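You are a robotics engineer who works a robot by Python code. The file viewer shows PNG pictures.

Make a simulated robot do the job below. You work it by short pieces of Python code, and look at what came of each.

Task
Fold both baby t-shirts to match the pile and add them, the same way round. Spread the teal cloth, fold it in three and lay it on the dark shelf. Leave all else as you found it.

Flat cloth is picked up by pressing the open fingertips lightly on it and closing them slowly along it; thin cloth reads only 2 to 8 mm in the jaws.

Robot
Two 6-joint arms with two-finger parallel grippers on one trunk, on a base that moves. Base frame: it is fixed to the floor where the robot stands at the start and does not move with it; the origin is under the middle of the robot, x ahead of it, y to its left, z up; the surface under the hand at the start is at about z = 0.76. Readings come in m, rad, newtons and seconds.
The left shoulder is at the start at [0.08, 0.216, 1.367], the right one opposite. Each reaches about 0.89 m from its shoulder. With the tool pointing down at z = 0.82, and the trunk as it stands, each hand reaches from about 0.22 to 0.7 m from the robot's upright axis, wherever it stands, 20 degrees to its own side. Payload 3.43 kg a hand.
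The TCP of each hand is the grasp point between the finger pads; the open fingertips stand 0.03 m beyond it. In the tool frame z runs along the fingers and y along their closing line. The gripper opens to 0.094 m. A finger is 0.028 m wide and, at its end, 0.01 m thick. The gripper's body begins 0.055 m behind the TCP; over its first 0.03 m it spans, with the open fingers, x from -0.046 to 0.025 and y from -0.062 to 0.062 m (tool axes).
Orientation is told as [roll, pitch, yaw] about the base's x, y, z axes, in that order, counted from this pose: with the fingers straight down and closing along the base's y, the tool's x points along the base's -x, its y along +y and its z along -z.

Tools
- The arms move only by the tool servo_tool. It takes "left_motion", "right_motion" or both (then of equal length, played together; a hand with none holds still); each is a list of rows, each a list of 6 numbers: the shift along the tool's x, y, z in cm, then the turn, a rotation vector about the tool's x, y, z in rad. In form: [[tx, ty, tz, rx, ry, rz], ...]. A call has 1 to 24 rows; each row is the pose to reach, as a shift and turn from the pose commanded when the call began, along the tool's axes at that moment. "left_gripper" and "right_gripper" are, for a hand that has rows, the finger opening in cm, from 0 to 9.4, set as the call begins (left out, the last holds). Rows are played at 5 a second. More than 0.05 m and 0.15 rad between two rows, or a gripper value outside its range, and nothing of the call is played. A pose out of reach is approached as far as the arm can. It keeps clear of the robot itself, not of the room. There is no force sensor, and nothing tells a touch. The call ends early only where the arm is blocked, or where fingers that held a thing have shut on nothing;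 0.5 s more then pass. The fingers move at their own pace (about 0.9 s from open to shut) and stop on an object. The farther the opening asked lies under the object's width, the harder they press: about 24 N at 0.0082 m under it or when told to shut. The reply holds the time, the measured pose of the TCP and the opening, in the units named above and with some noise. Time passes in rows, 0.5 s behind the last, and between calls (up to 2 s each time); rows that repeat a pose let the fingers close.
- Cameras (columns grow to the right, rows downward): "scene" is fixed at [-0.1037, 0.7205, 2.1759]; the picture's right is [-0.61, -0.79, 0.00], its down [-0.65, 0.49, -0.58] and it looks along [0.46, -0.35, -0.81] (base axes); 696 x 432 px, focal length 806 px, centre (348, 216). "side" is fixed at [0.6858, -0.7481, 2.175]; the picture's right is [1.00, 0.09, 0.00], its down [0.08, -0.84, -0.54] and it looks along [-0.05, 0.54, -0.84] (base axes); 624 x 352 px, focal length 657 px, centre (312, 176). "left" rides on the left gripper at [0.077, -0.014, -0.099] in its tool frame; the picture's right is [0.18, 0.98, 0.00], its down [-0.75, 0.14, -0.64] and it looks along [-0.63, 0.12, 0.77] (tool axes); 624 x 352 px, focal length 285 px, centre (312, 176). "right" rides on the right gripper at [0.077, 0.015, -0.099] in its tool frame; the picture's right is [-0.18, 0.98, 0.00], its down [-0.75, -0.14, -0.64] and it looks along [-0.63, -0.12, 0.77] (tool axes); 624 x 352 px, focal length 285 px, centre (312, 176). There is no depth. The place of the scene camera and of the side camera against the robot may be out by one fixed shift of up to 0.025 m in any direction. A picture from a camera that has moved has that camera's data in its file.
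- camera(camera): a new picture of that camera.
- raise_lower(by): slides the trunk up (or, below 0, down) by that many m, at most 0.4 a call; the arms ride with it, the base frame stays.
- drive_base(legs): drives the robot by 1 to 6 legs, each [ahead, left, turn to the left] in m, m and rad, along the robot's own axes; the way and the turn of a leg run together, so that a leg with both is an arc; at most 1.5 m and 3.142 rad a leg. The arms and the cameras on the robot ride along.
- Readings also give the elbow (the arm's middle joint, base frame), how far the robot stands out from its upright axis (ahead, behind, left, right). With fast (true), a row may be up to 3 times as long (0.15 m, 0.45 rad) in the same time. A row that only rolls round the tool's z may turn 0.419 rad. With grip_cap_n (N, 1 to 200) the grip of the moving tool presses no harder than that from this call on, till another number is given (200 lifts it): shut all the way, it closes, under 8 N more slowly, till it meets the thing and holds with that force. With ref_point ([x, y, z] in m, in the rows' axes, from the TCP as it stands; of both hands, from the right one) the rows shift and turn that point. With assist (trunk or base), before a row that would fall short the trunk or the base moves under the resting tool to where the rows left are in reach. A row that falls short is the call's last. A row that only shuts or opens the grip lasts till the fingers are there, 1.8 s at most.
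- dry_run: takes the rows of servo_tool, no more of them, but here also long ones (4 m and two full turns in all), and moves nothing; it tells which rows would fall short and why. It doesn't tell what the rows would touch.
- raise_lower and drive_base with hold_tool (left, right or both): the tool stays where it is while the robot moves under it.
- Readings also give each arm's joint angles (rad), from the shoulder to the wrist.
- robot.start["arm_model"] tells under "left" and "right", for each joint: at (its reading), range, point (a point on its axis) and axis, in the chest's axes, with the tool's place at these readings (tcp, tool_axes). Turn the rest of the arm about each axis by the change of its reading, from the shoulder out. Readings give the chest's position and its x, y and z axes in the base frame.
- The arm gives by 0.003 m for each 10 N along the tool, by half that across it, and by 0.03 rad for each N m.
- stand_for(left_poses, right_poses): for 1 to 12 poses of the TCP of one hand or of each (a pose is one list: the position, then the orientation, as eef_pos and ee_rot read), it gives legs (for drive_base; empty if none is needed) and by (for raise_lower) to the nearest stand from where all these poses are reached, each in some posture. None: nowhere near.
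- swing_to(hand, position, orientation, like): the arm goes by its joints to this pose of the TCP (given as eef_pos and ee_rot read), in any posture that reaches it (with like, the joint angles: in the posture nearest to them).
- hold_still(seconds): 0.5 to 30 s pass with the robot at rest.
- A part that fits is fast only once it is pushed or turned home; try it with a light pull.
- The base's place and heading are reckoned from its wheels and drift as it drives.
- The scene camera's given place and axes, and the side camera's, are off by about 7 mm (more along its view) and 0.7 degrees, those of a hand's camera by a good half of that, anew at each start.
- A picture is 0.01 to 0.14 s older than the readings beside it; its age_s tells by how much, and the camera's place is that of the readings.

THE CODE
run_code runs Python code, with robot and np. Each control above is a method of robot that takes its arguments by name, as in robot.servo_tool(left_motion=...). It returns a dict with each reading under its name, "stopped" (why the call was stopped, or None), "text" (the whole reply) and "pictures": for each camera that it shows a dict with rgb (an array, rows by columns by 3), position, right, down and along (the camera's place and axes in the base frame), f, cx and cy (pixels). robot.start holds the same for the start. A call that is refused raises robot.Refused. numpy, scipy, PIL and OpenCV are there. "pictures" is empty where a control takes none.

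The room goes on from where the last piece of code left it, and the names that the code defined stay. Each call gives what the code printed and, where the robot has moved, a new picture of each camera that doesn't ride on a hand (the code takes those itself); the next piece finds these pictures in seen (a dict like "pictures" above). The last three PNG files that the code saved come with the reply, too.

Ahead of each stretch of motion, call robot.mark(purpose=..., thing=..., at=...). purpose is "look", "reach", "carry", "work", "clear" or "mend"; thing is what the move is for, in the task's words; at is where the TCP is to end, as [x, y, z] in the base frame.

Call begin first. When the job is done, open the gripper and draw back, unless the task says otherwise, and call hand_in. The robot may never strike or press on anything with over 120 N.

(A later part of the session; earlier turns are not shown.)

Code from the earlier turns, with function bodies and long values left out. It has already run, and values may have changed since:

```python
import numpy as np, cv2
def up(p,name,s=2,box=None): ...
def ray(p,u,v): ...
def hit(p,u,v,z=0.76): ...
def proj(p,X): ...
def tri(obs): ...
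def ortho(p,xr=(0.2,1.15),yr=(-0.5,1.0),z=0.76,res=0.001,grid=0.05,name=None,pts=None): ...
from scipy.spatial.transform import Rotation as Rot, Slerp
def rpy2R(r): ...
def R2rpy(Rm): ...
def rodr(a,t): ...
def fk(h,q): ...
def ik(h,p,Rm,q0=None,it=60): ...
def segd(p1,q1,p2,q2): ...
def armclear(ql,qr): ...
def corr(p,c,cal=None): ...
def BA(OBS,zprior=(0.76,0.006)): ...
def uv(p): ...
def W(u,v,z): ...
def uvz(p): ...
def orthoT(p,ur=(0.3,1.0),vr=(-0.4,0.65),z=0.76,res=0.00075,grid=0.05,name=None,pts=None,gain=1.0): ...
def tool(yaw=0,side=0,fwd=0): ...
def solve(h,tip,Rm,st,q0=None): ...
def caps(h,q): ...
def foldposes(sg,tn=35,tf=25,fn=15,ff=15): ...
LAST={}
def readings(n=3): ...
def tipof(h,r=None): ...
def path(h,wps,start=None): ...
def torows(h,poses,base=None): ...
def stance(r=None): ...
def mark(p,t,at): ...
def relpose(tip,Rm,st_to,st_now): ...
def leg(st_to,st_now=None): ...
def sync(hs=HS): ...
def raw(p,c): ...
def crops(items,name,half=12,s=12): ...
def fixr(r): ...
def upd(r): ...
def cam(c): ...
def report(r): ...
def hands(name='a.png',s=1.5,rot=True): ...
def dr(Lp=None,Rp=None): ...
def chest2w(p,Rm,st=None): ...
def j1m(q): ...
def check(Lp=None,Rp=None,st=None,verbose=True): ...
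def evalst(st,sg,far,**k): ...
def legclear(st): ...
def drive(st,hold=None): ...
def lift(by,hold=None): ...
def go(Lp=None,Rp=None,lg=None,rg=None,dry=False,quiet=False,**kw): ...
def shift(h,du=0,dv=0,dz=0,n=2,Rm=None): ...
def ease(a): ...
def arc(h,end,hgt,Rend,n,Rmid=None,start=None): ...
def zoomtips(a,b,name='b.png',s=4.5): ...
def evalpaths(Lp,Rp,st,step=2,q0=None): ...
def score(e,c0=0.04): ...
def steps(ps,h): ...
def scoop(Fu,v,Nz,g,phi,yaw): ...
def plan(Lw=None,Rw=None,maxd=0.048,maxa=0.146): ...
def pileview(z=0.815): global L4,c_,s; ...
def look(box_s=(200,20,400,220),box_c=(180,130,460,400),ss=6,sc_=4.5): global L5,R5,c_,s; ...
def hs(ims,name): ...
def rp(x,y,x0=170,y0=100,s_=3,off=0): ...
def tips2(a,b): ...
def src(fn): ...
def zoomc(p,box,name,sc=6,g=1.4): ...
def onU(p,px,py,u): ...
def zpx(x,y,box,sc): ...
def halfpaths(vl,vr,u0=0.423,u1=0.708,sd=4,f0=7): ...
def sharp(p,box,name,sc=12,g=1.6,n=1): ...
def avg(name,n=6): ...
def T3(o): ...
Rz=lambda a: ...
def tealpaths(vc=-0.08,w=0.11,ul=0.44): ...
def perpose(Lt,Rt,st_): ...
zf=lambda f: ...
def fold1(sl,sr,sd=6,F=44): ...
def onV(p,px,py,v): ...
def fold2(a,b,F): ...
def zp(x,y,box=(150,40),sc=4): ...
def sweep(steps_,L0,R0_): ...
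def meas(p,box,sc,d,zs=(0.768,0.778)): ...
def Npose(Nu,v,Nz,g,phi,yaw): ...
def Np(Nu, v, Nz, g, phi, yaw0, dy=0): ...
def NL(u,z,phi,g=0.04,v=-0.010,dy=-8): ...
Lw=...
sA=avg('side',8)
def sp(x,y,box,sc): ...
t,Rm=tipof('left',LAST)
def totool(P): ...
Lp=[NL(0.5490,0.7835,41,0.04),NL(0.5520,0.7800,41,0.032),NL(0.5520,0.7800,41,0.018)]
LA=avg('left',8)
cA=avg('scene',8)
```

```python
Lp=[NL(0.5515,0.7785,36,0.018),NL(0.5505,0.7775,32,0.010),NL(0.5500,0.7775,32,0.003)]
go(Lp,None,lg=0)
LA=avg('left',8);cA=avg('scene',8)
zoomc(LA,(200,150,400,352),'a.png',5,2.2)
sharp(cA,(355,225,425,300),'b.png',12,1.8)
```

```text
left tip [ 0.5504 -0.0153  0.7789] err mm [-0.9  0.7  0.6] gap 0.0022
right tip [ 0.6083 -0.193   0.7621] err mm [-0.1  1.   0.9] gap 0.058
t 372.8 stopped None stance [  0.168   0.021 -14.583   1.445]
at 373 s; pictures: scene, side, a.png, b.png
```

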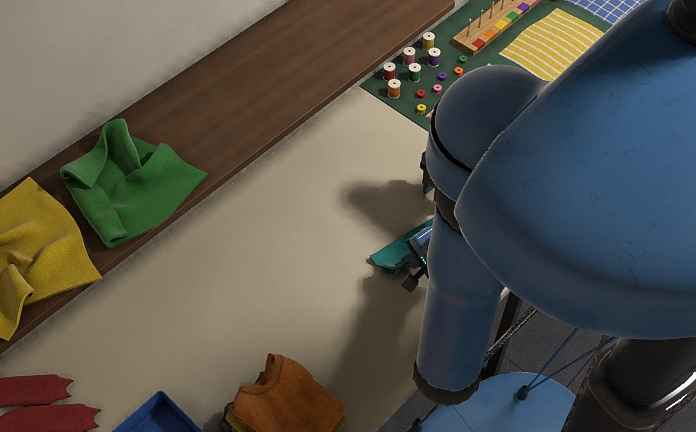

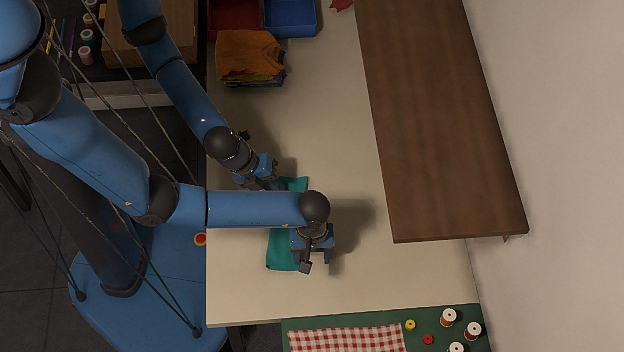

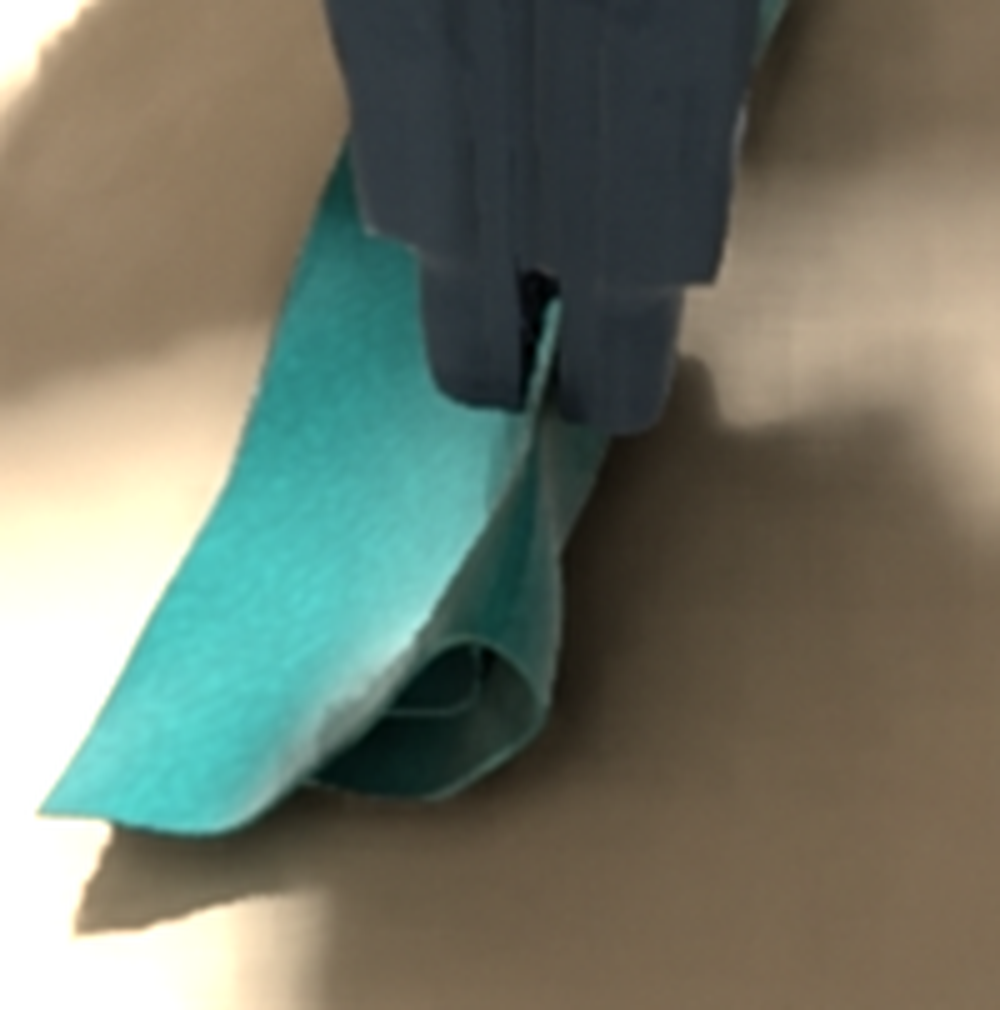

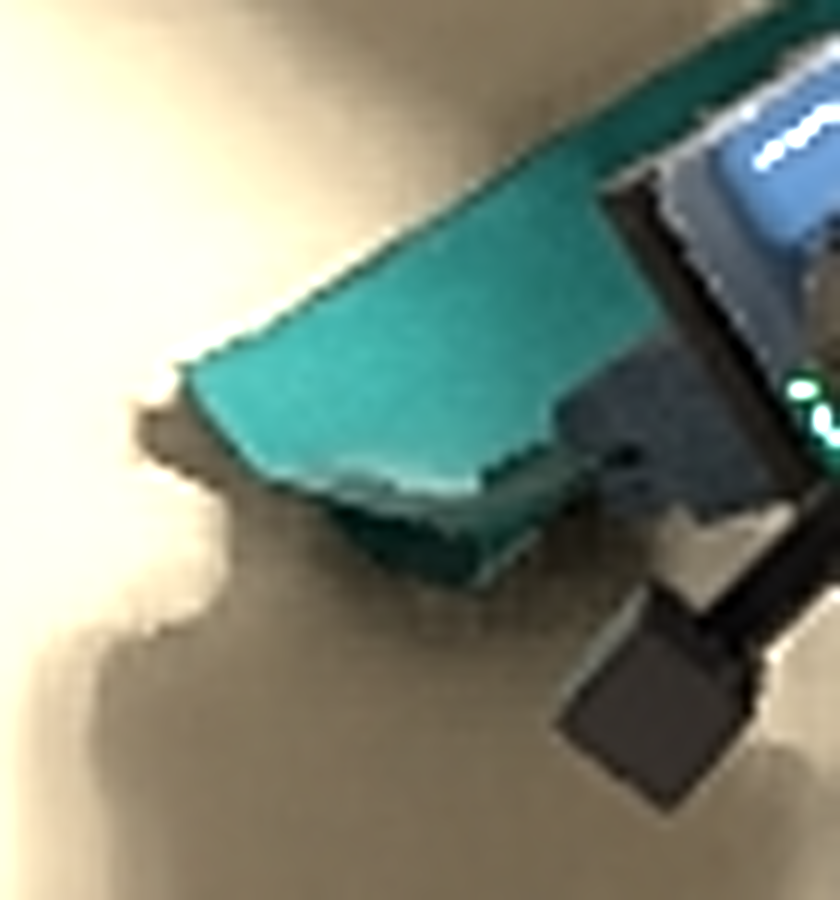

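```python
def NR(u,z,phi,g=0.04,v=-0.160,dy=-5): return Np(u,v-(u-0.49)*np.tan(np.radians(-dy)),z,g,phi,90,dy)
Lw=[(4,*NL(0.538,0.783,36,0.002)),(10,*NL(0.538,0.783,36,0.002))]
Rw=[(2,*Np(0.580,-0.191,0.783,0.05,1,90,-4)),(6,*Np(0.515,-0.170,0.797,0.04,11,90,-5)),(8,*NR(0.490,0.782,16)),(10,*NR(0.489,0.7655,18))]
Lp,Rp=plan(Lw,Rw)
print(evalpaths(Lp,Rp,stance(),1))
mark('reach','teal cloth',Rp[-1][0])
RA0=avg('right',4)
go(Lp,Rp,rg=4.0)
LA=avg('left',6);RA=avg('right',8);sA=avg('side',8)
zoomc(LA,(200,150,400,352),'a.png',4,2.2)
zoomc(RA,(170,70,470,352),'b.png',4,1.4)
sharp(sA,(245,165,345,280),'c.png',9,1.8)
```

```text
(0.056, 0.2, 1.189, 1.436, 0.131)
left tip [ 0.5381 -0.0142  0.7844] err mm [-0.7  0.   0.8] gap 0.0022
right tip [ 0.5077 -0.1611  0.7716] err mm [-0.2  0.5 -0.1] gap 0.04
t 375.3 stopped None stance [  0.168   0.021 -14.583   1.445]
at 375 s; pictures: scene, side, a.png, b.png, c.png
```

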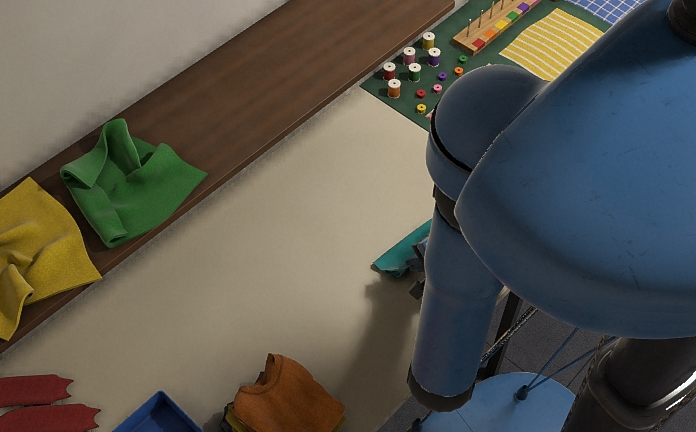

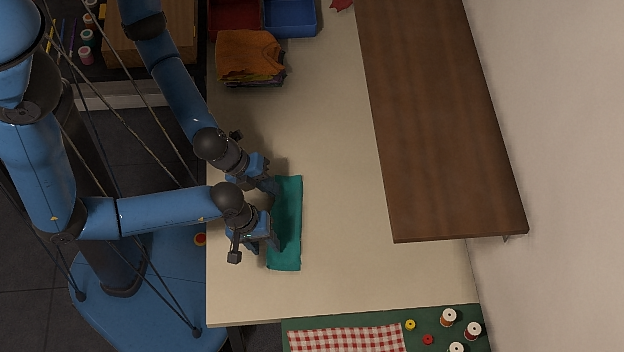

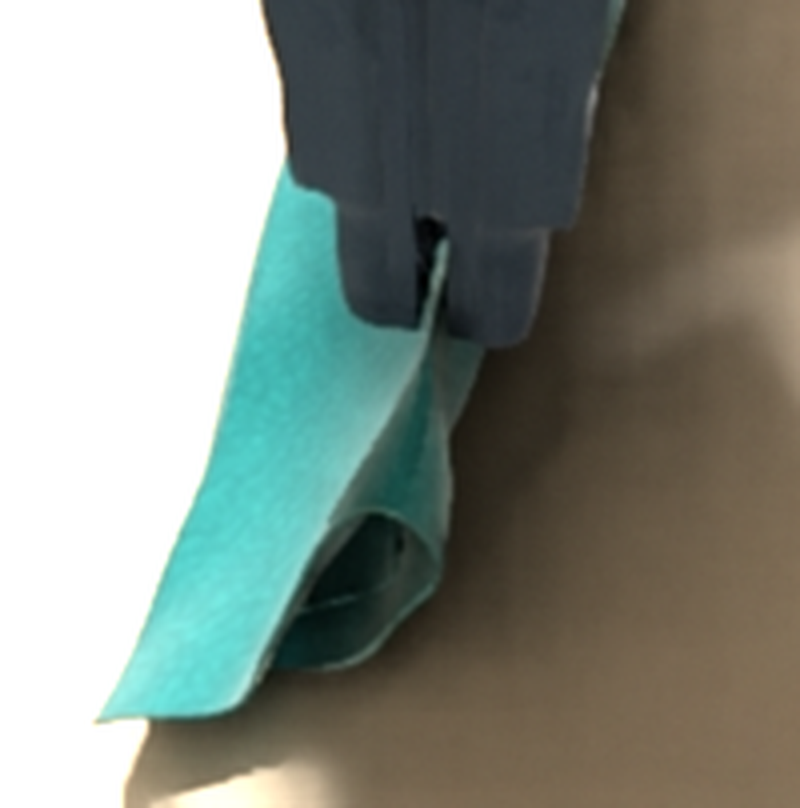

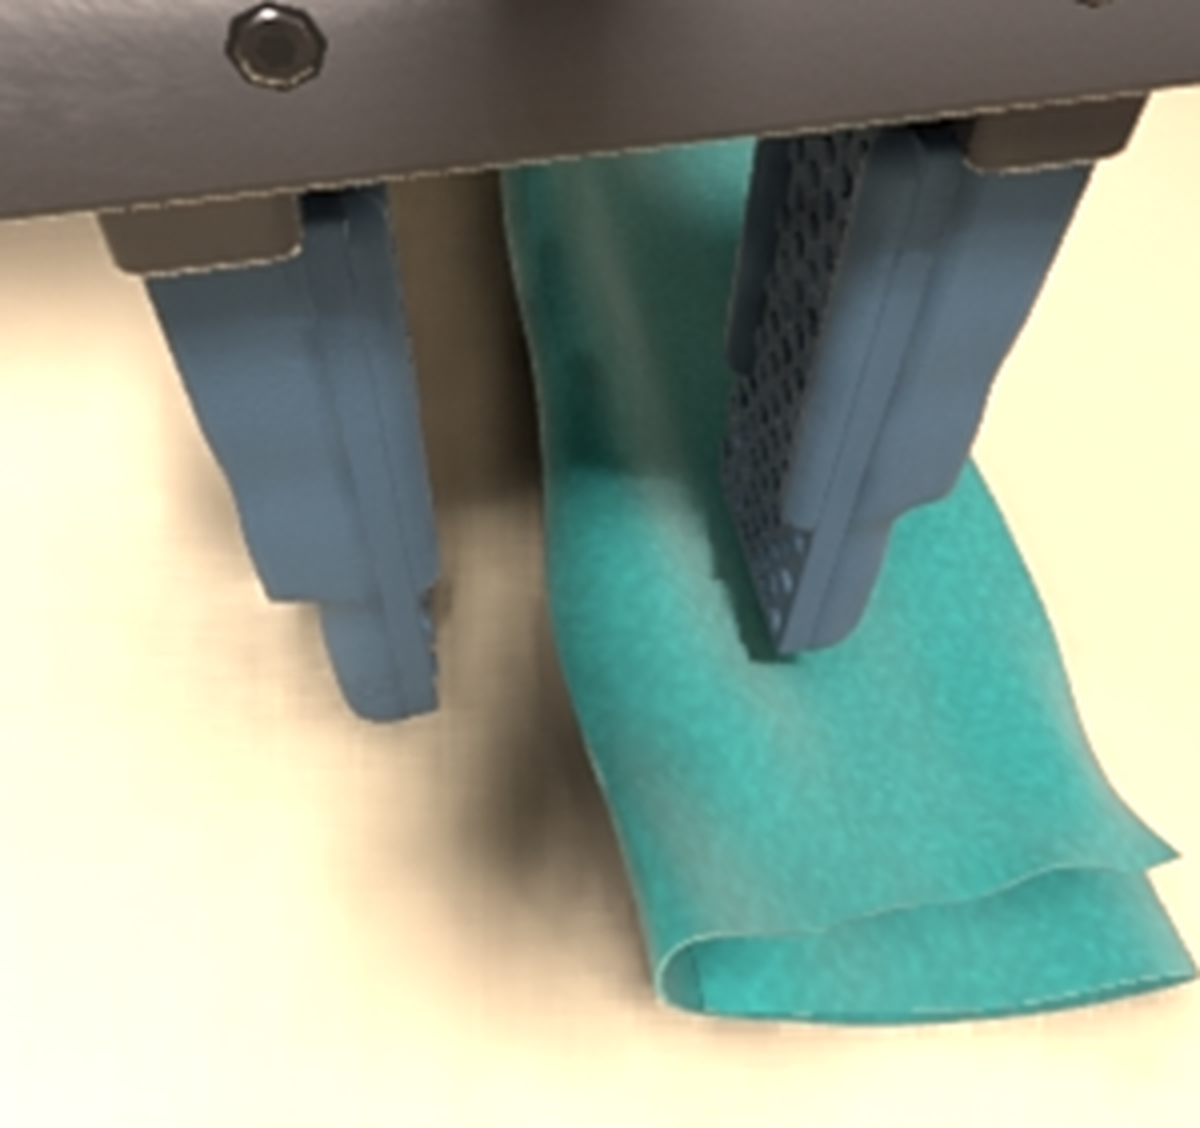

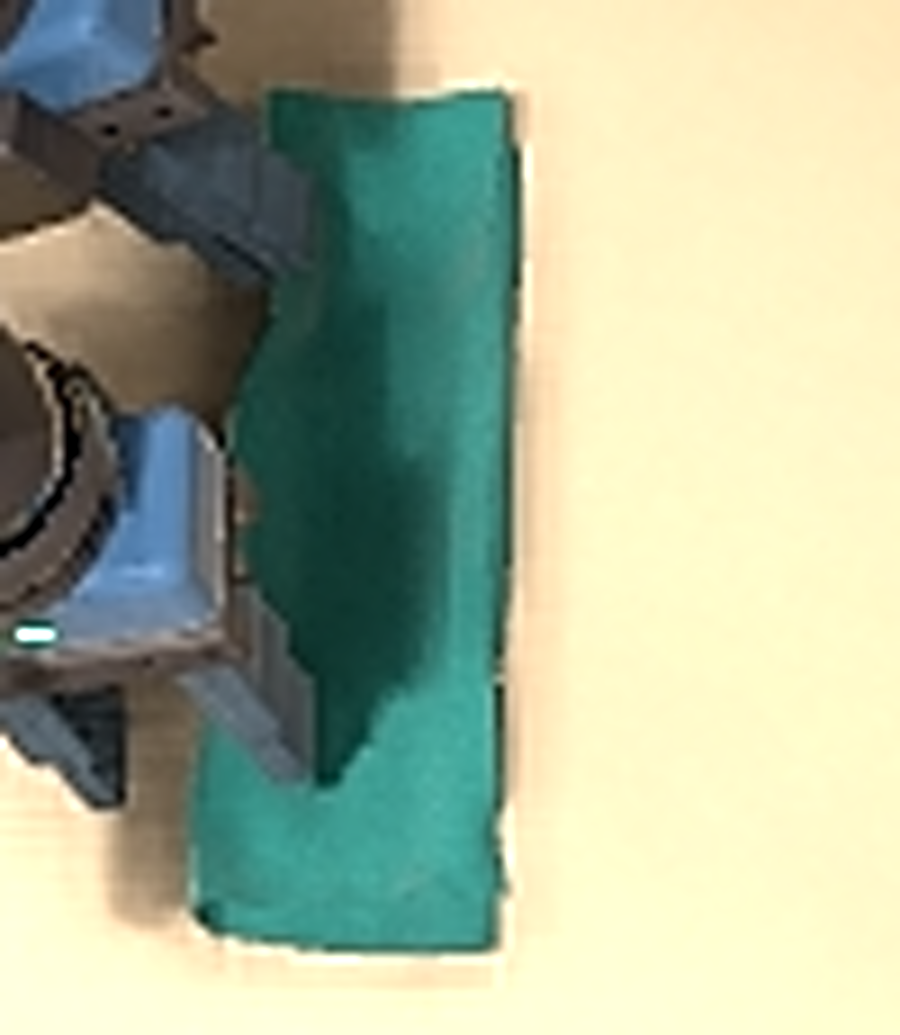

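```python
meas(RA,(170,70),4,{'near':[(658,985),(620,830),(575,710),(548,570),(540,400),(502,175)]},zs=(0.765,0.770,0.775))
Rw=[(1,*NR(0.495,0.7642,18)),(3,*NR(0.5075,0.7638,18)),(5,*NR(0.5120,0.7700,25)),(7,*NR(0.5175,0.7775,32)),(9,*NR(0.523,0.7815,36))]
_,Rp=plan(None,Rw)
print(evalpaths([tipof('left')]*len(Rp),Rp,stance(),1))
mark('reach','teal cloth',Rp[-1][0])
go(None,Rp)
RA=avg('right',8);sA=avg('side',8)
zoomc(RA,(170,100,420,352),'a.png',4.4,1.4)
sharp(sA,(245,165,345,280),'b.png',9,1.8)
```

```text
near 0.765 [[0.5068, -0.2071], [0.5078, -0.19], [0.5067, -0.1743], [0.5089, -0.1534], [0.5162, -0.1221], [0.5241, -0.0648]]
near 0.77 [[0.5044, -0.2081], [0.5054, -0.1917], [0.5043, -0.1767], [0.5063, -0.1567], [0.5134, -0.1266], [0.521, -0.0717]]
near 0.775 [[0.5019, -0.2091], [0.5029, -0.1934], [0.5019, -0.1791], [0.5038, -0.1599], [0.5106, -0.1311], [0.5179, -0.0786]]
(0.056, 0.2, 1.61, 1.102, 0.272)
left tip [ 0.5383 -0.0142  0.7841] err mm [-0.5 -0.   0.5] gap 0.0022
right tip [ 0.5386 -0.1642  0.7932] err mm [-0.5  0.1 -0. ] gap 0.04
t 377.6 stopped None stance [  0.168   0.021 -14.583   1.445]
at 378 s; pictures: scene, side, a.png, b.png
```

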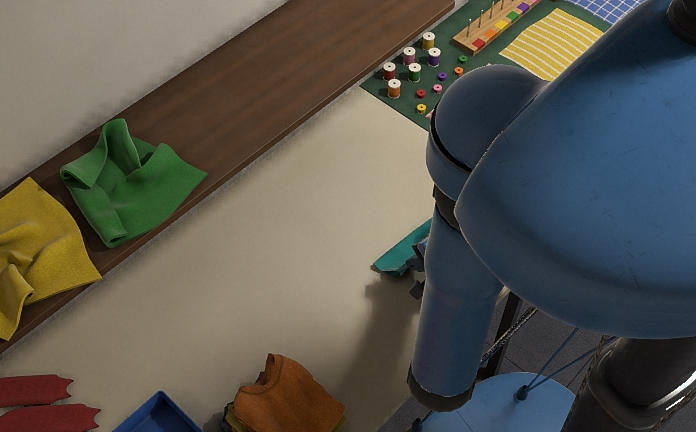

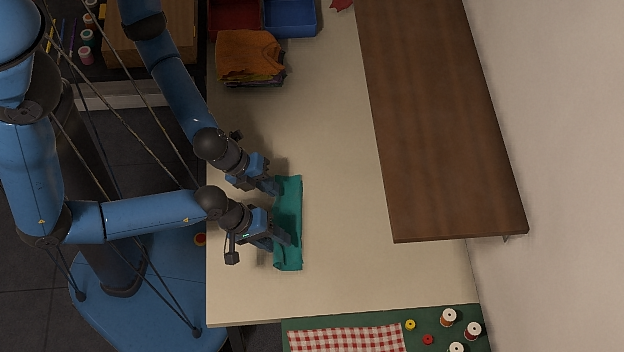

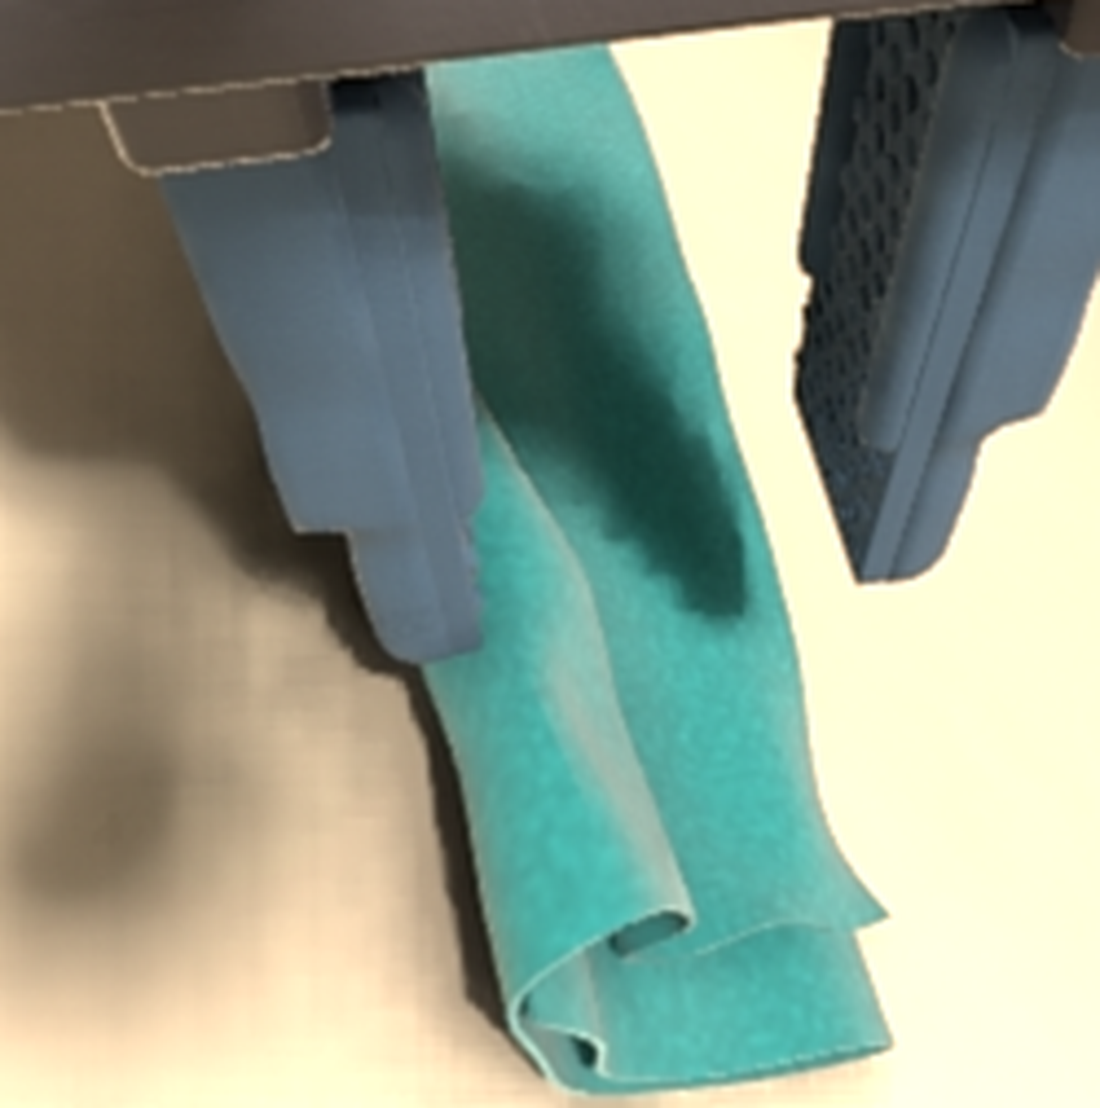

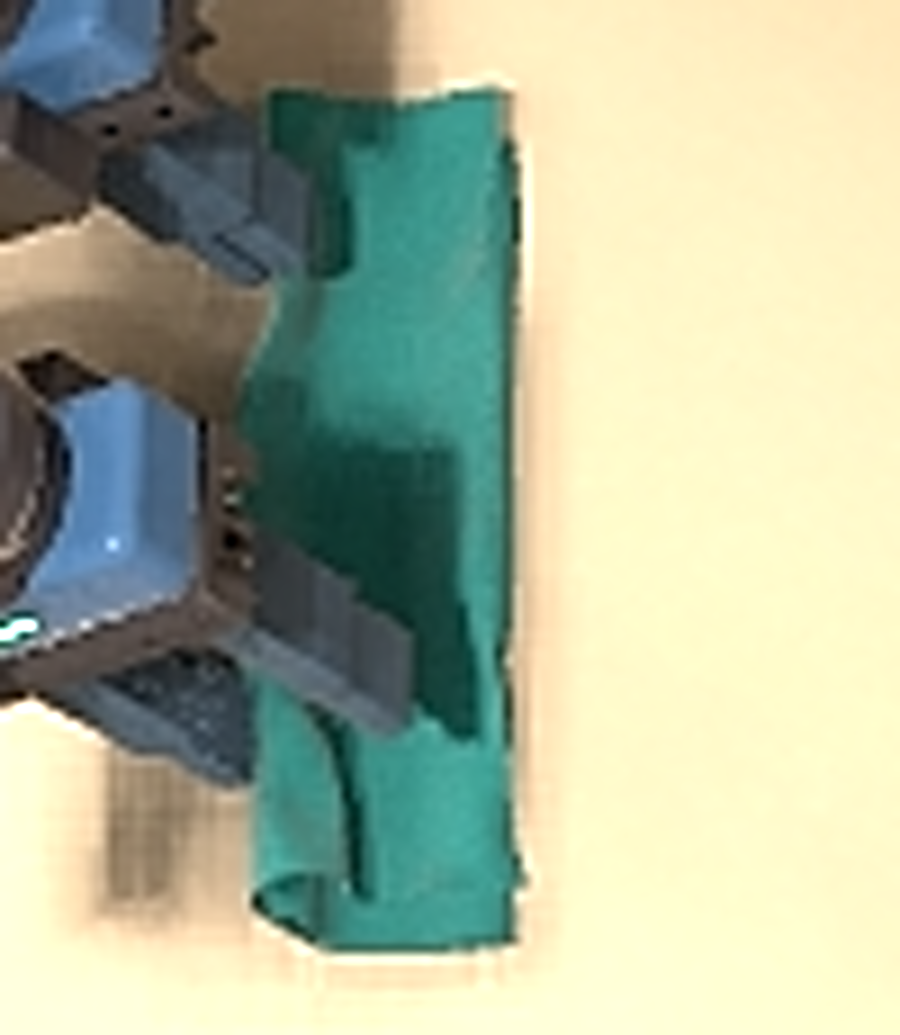

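```python
B=(170,100);S=(245,165)
for nm,a,b in (('kink',(512,1015),(252,905)),('far corner',(892,1045),(518,942)),('flap corner',(888,915),(527,882)),('loop front',(692,920),(345,890)),('base foot',(575,1090),(325,948))):
    print(nm,T3([(RA,*zp(*a,B,4.4)),(sA,*sp(*b,S,9))]))
print('N corner',T3([(RA,*zp(482,650,B,4.4)),(sA,*sp(250,780,S,9))]), uvz(NR(0.523,0.7815,36,0.0)[0]))
for v in (-0.208,-0.213,-0.218):
    print(v,[onV(RA,*zp(*q,B,4.4),v).tolist() for q in [(512,1015),(575,1090),(600,1050),(892,1045)]])
```

```text
kink [ 0.519  -0.2117  0.7797]
far corner [ 0.5869 -0.2193  0.7623]
flap corner [ 0.5903 -0.2046  0.7664]
loop front [ 0.5434 -0.2071  0.7788]
base foot [ 0.537  -0.2166  0.7619]
N corner [ 0.5204 -0.1783  0.7846] [ 0.523  -0.1629  0.7815]
-0.208 [[0.5308, -0.208, 0.763], [0.5798, -0.208, 0.7047], [0.5636, -0.208, 0.734], [0.6854, -0.208, 0.6771]]
-0.213 [[0.5136, -0.213, 0.7879], [0.5528, -0.213, 0.7414], [0.5398, -0.213, 0.7647], [0.637, -0.213, 0.7194]]
-0.218 [[0.4965, -0.218, 0.8128], [0.5257, -0.218, 0.7781], [0.516, -0.218, 0.7955], [0.5886, -0.218, 0.7616]]
at 378 s; pictures: none, as the robot has not moved
```

```python
_,Rp=plan(None,[(2,*NR(0.509,0.7790,36)),(4,*NR(0.502,0.7675,36))])
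print(evalpaths([tipof('left')]*len(Rp),Rp,stance(),1))
mark('mend','teal cloth',Rp[-1][0])
go(None,Rp)
RA=avg('right',8);sA=avg('side',8)
zoomc(RA,(170,100,450,352),'a.png',4.4,1.4)
sharp(sA,(245,165,345,280),'b.png',9,1.8)
```

```text
(0.056, 0.199, 1.617, 1.02, 0.288)
left tip [ 0.5383 -0.0142  0.7841] err mm [-0.5 -0.   0.5] gap 0.0022
right tip [ 0.5181 -0.1624  0.7796] err mm [0.  0.1 0.3] gap 0.04
t 378.7 stopped None stance [  0.168   0.021 -14.583   1.445]
at 379 s; pictures: scene, side, a.png, b.png
```

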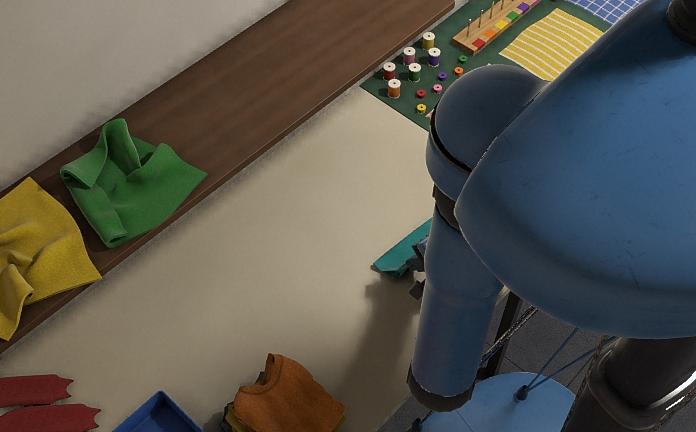

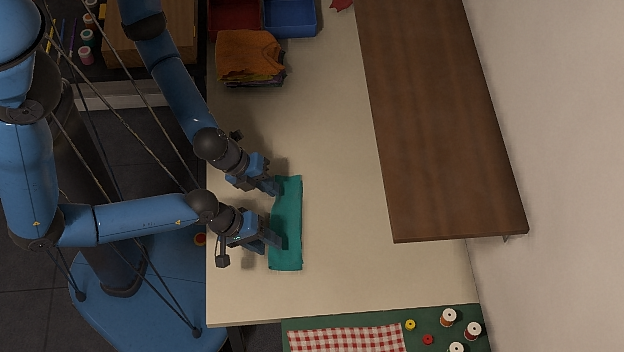

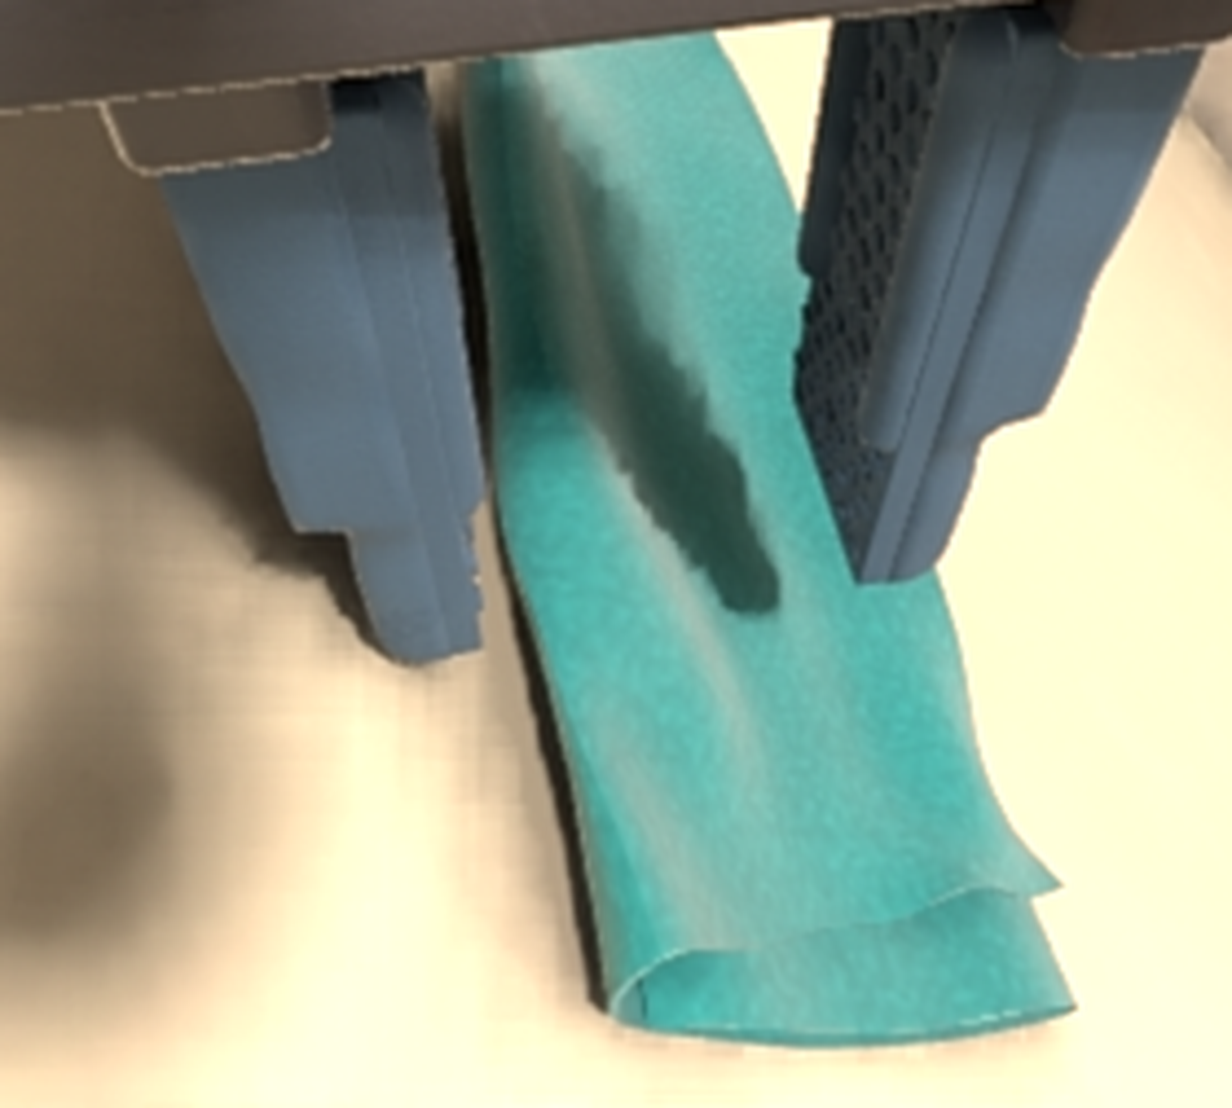

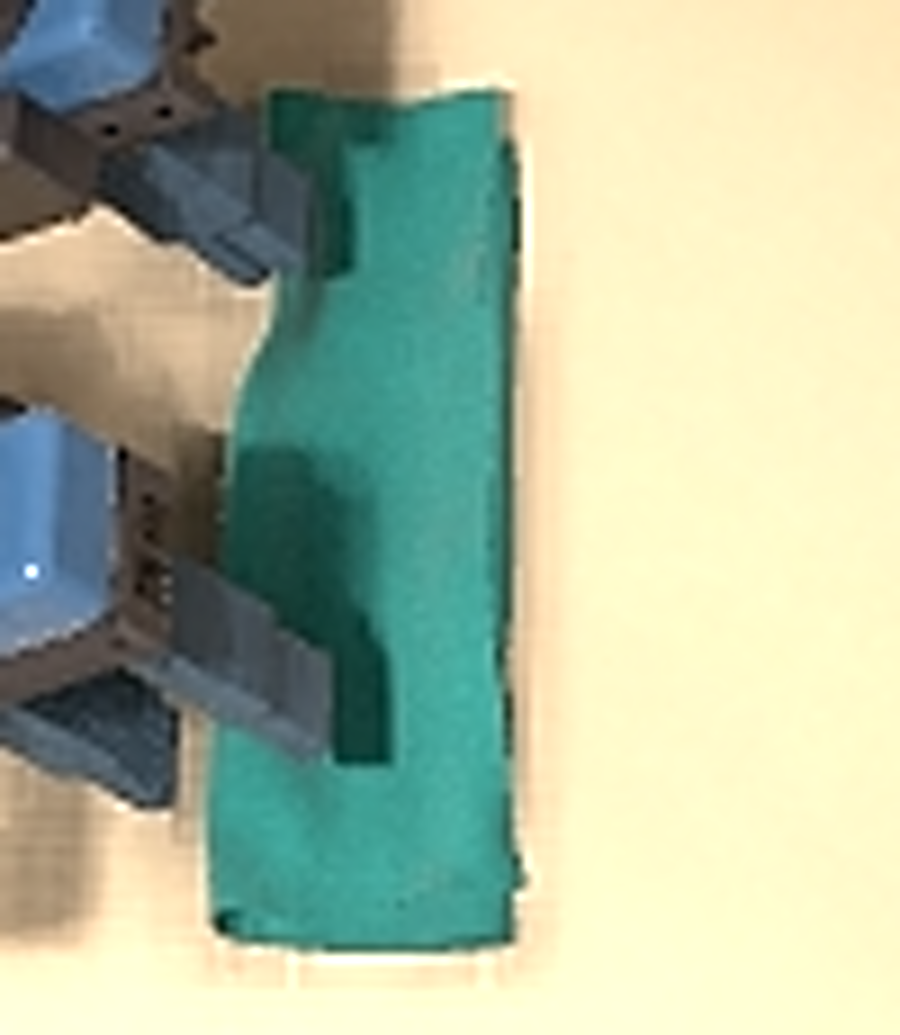

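```python
Lp,Rp=plan([(5,*NL(0.543,0.812,36,0.002))],[(2,*NR(0.498,0.7678,36,v=-0.156)),(5,*NR(0.498,0.7675,36,v=-0.150))])
print(evalpaths(Lp,Rp,stance(),1))
mark('reach','teal cloth',Rp[-1][0])
go(Lp,Rp)
RA=avg('right',8);sA=avg('side',8);LA=avg('left',4)
zoomc(RA,(170,100,450,352),'a.png',4.4,1.4)
sharp(sA,(245,165,345,280),'b.png',9,1.8)
zoomc(LA,(200,150,400,352),'c.png',4,2.0)
```

```text
(0.048, 0.2, 1.629, 1.086, 0.269)
left tip [ 0.5426 -0.015   0.8128] err mm [-1.2 -0.1  0.2] gap 0.0022
right tip [ 0.5143 -0.1521  0.7792] err mm [ 0.2  0.  -0.1] gap 0.04
t 380.0 stopped None stance [  0.168   0.021 -14.583   1.445]
at 380 s; pictures: scene, side, a.png, b.png, c.png
```

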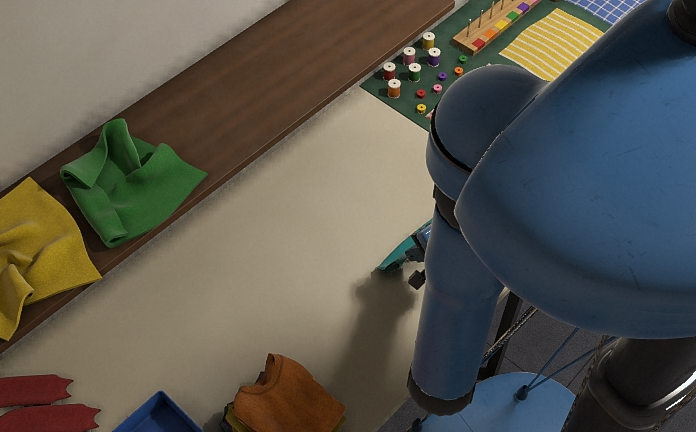

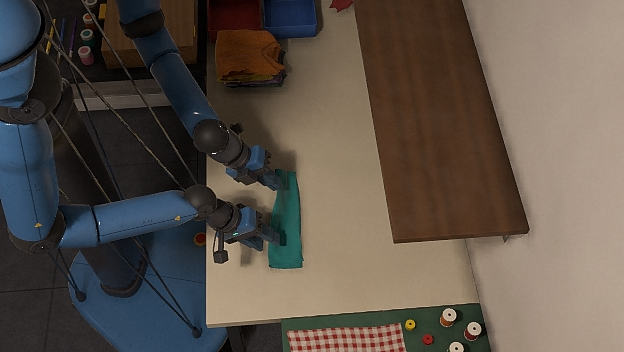

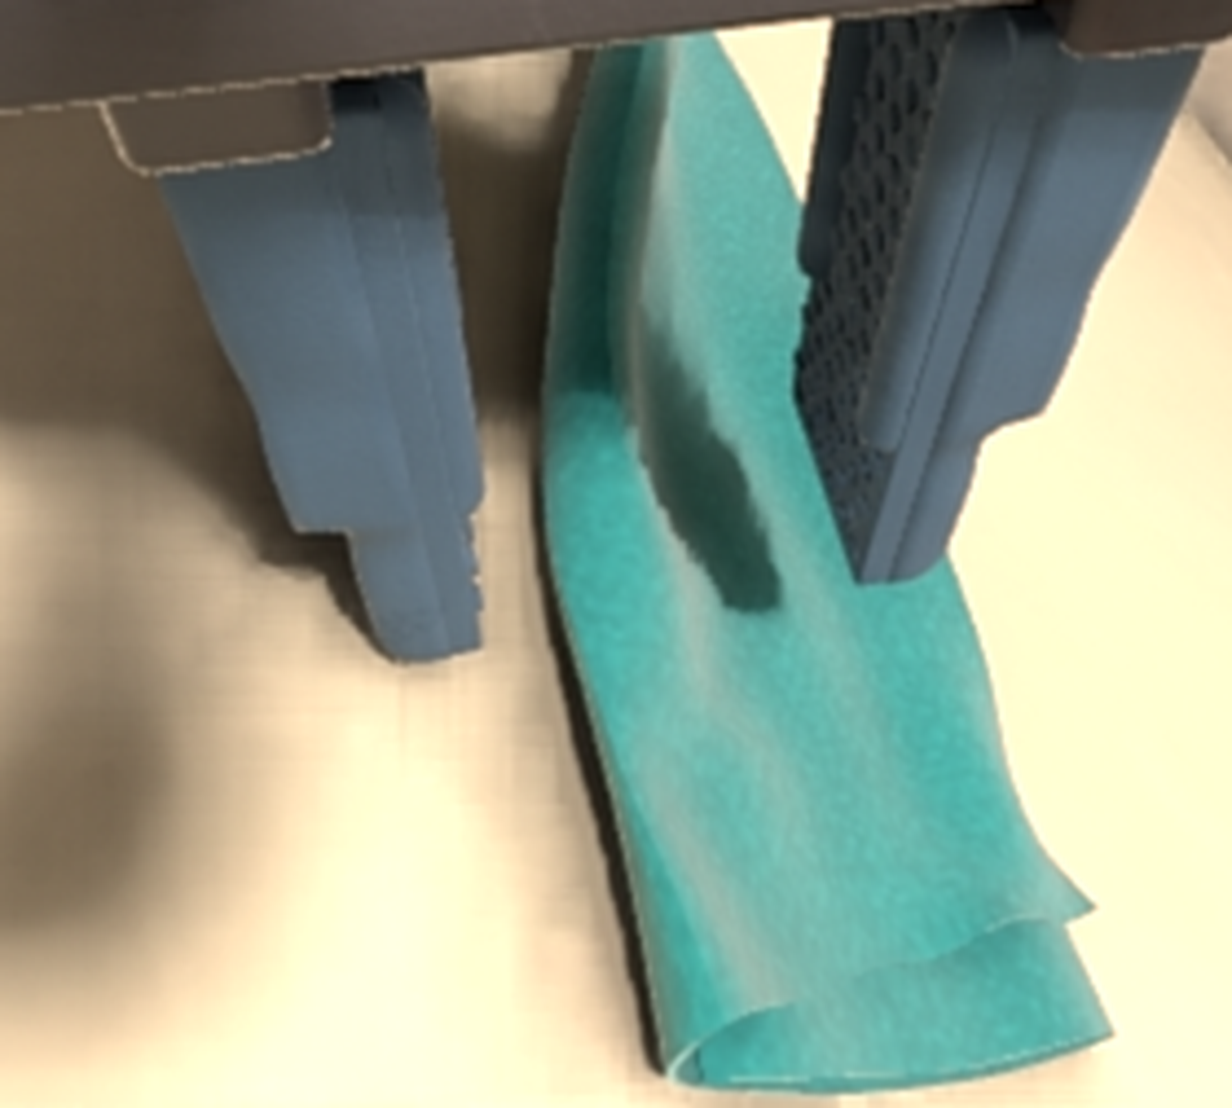

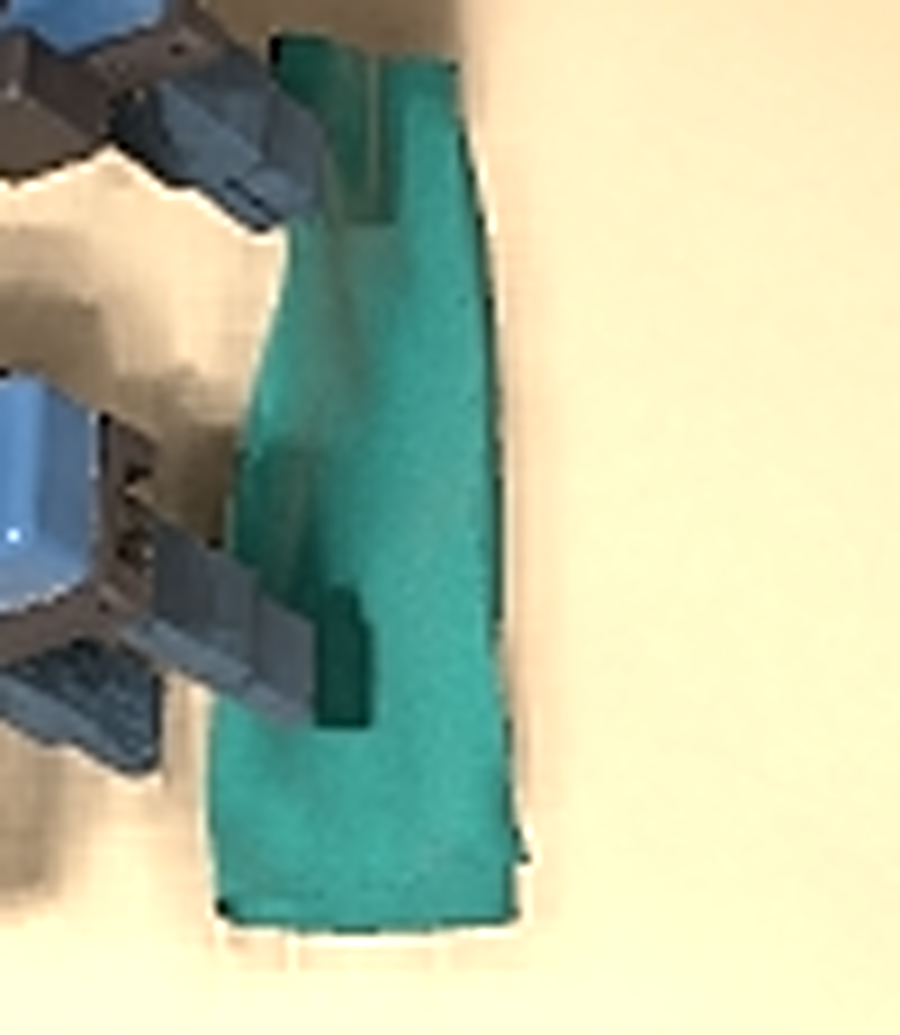

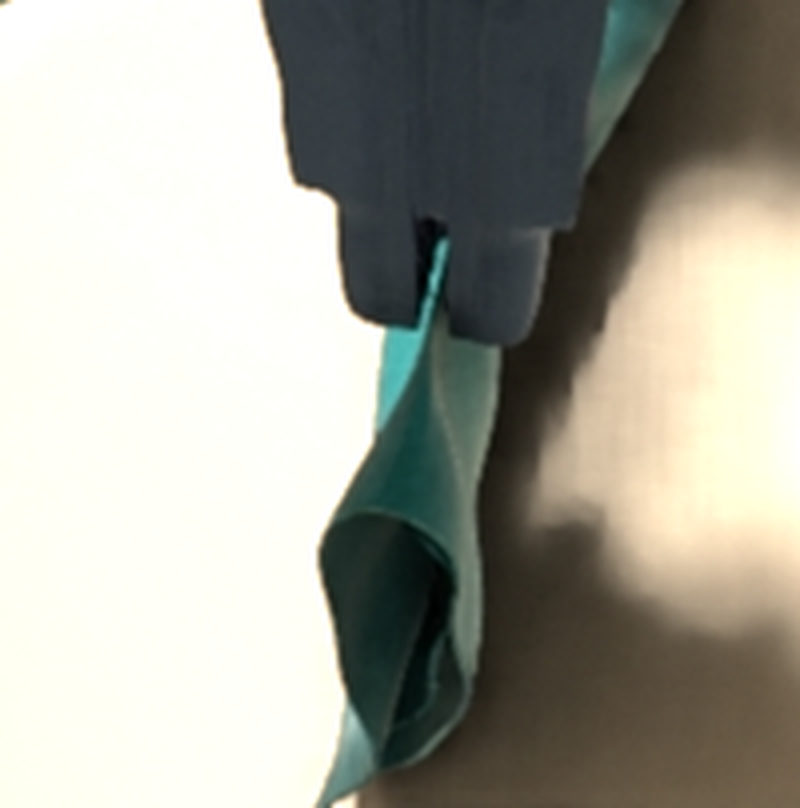

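```python
def curve3(pa,ptsa,pb,ptsb):
    # for each ray of camera a, the point whose projection in b lies on polyline ptsb
    out=[]
    pb_=np.array(ptsb,float)
    for q in ptsa:
        best=None
        for z in np.arange(0.755,0.83,0.0005):
            P=hit(pa,*q,z);d=P-pb['position'];x=pb['cx']+pb['f']*(d@pb['right'])/(d@pb['along']);y=pb['cy']+pb['f']*(d@pb['down'])/(d@pb['along'])
            o=np.argsort(pb_[:,1]);e=abs(x-np.interp(y,pb_[o,1],pb_[o,0]))
            if best is None or e<best[0]: best=(e,uvz(P))
        out.append(np.round(best[1],4))
    return np.array(out)
side_pts=[sp(*q,S,9) for q in [(217,905),(212,800),(210,720),(228,530),(240,455),(255,390),(285,280)]]
print(curve3(RA,[zp(*q,B,4.4) for q in [(667,1075),(632,870),(595,730),(555,580),(543,470),(548,330),(565,170),(595,55)]],sA,side_pts))
print('N',T3([(RA,*zp(482,650,B,4.4)),(sA,*sp(162,765,S,9))]), uvz(NR(0.498,0.7675,36,0.0,v=-0.150)[0]))
```

```text
[[ 0.5097 -0.2066  0.767 ]
 [ 0.5096 -0.1885  0.7695]
 [ 0.5098 -0.1734  0.769 ]
 [ 0.5103 -0.1543  0.768 ]
 [ 0.5125 -0.1386  0.7685]
 [ 0.5157 -0.1182  0.773 ]
 [ 0.5208 -0.0922  0.7805]
 [ 0.5263 -0.0726  0.789 ]]
N [ 0.4974 -0.1647  0.7687] [ 0.498  -0.1507  0.7675]
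at 380 s; pictures: none, as the robot has not moved
```

```python
def FR(Fu,z,g,phi=0,v=-0.158,dy=-2):
    Q=Rot.from_euler('z',dy,degrees=True).as_matrix();e=Q@W(np.cos(np.radians(phi)),0,np.sin(np.radians(phi)))
    return (W(Fu,v,z)-e*g/2,Q@tool(90,0,phi))
Rw=[(2,*NR(0.496,0.7675,22,v=-0.153)),(4,*FR(0.536,0.7705,0.04,6)),(6,*FR(0.536,0.7614,0.04,0))]
Lw=[(6,*NL(0.540,0.795,36,0.002))]
Lp,Rp=plan(Lw,Rw)
print(evalpaths(Lp,Rp,stance(),1))
mark('reach','teal cloth',Rp[-1][0])
go(Lp,Rp)
RA=avg('right',8);sA=avg('side',8)
zoomc(RA,(170,100,450,352),'a.png',4.4,1.4)
```

```text
(0.049, 0.207, 1.461, 1.417, 0.215)
left tip [ 0.54   -0.0147  0.7961] err mm [-0.8 -0.2  0.5] gap 0.0022
right tip [ 0.5155 -0.1567  0.762 ] err mm [-0.5  0.6  0.6] gap 0.04
t 381.8 stopped None stance [  0.168   0.021 -14.583   1.445]
at 382 s; pictures: scene, side, a.png
```

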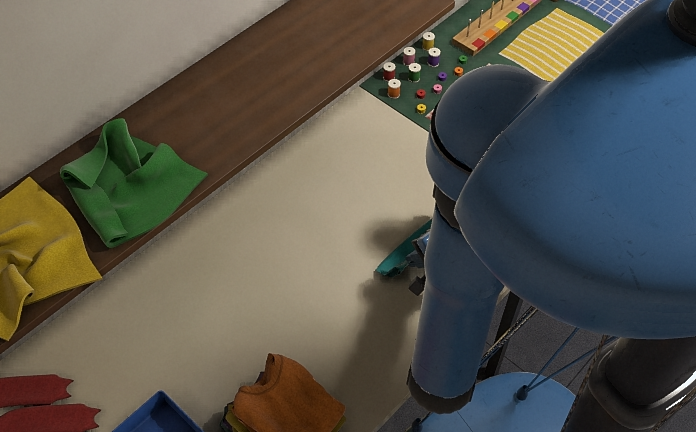

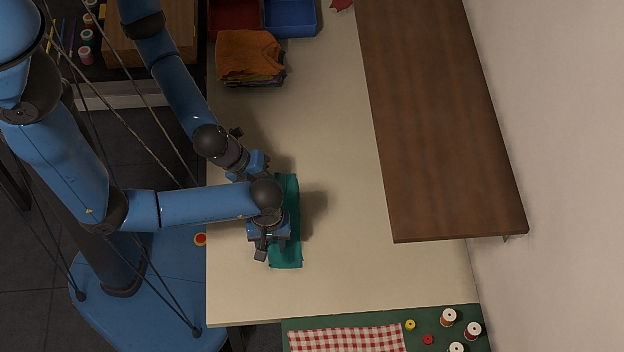

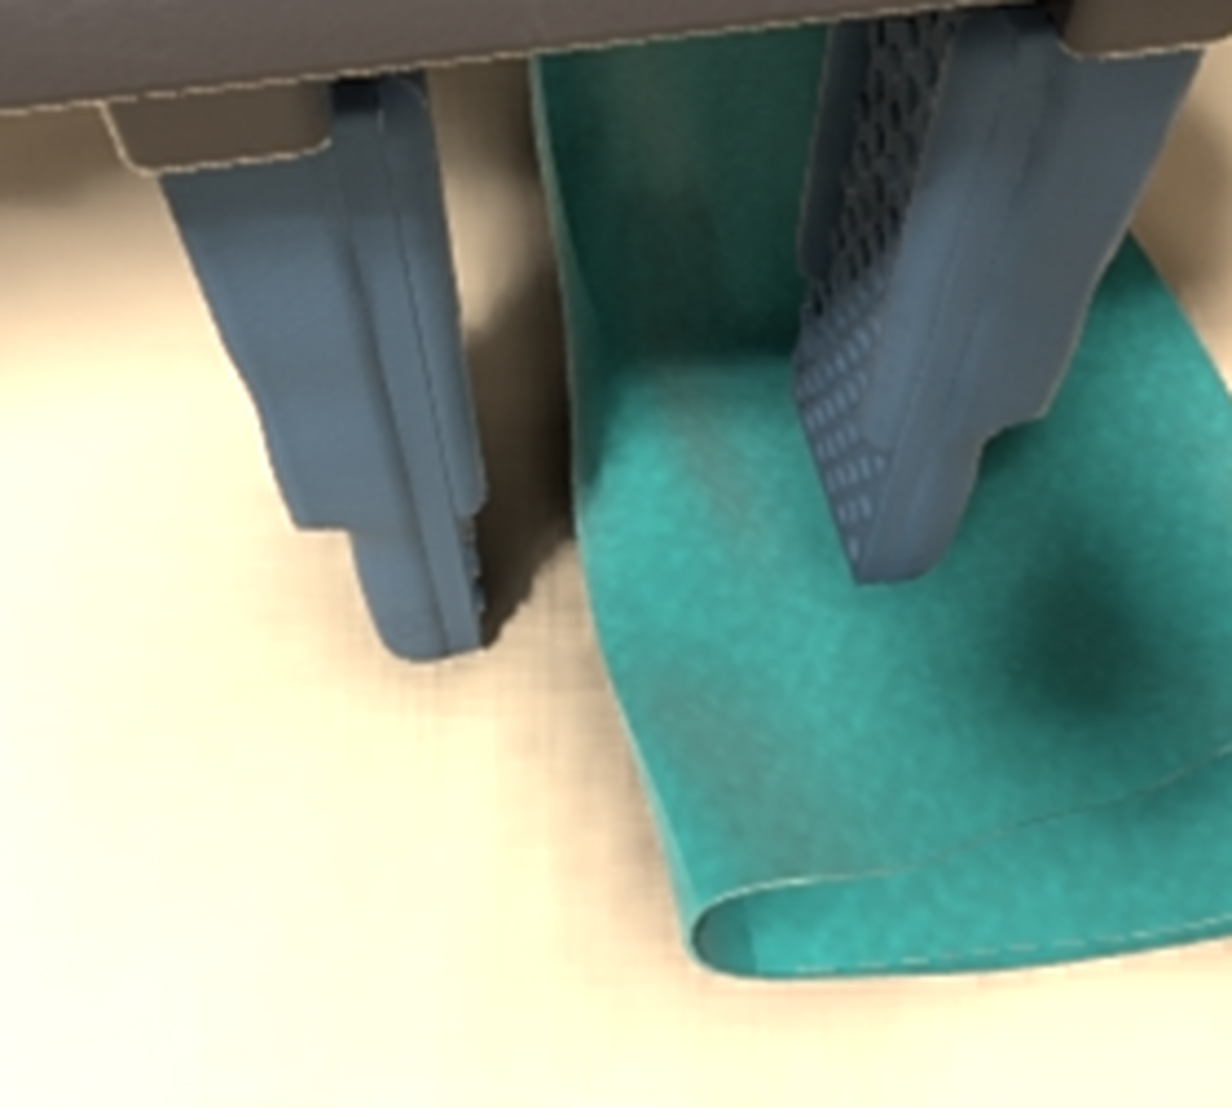

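```python
go(None,[FR(0.536,0.7612,0.038),FR(0.536,0.7612,0.026)],rg=2.6,quiet=True)
go(None,[FR(0.536,0.7612,0.024),FR(0.536,0.7612,0.014)],rg=1.4)
RA=avg('right',8);sA=avg('side',8)
zoomc(RA,(220,120,420,352),'a.png',4.8,1.5)
sharp(sA,(245,165,345,280),'b.png',9,1.8)
```

```text
left tip [ 0.5401 -0.0147  0.7961] err mm [-0.7 -0.3  0.5] gap 0.0022
right tip [ 0.5288 -0.1574  0.7622] err mm [-0.2  0.4  1. ] gap 0.0135
t 384.2 stopped None stance [  0.168   0.021 -14.583   1.445]
at 384 s; pictures: scene, side, a.png, b.png
```

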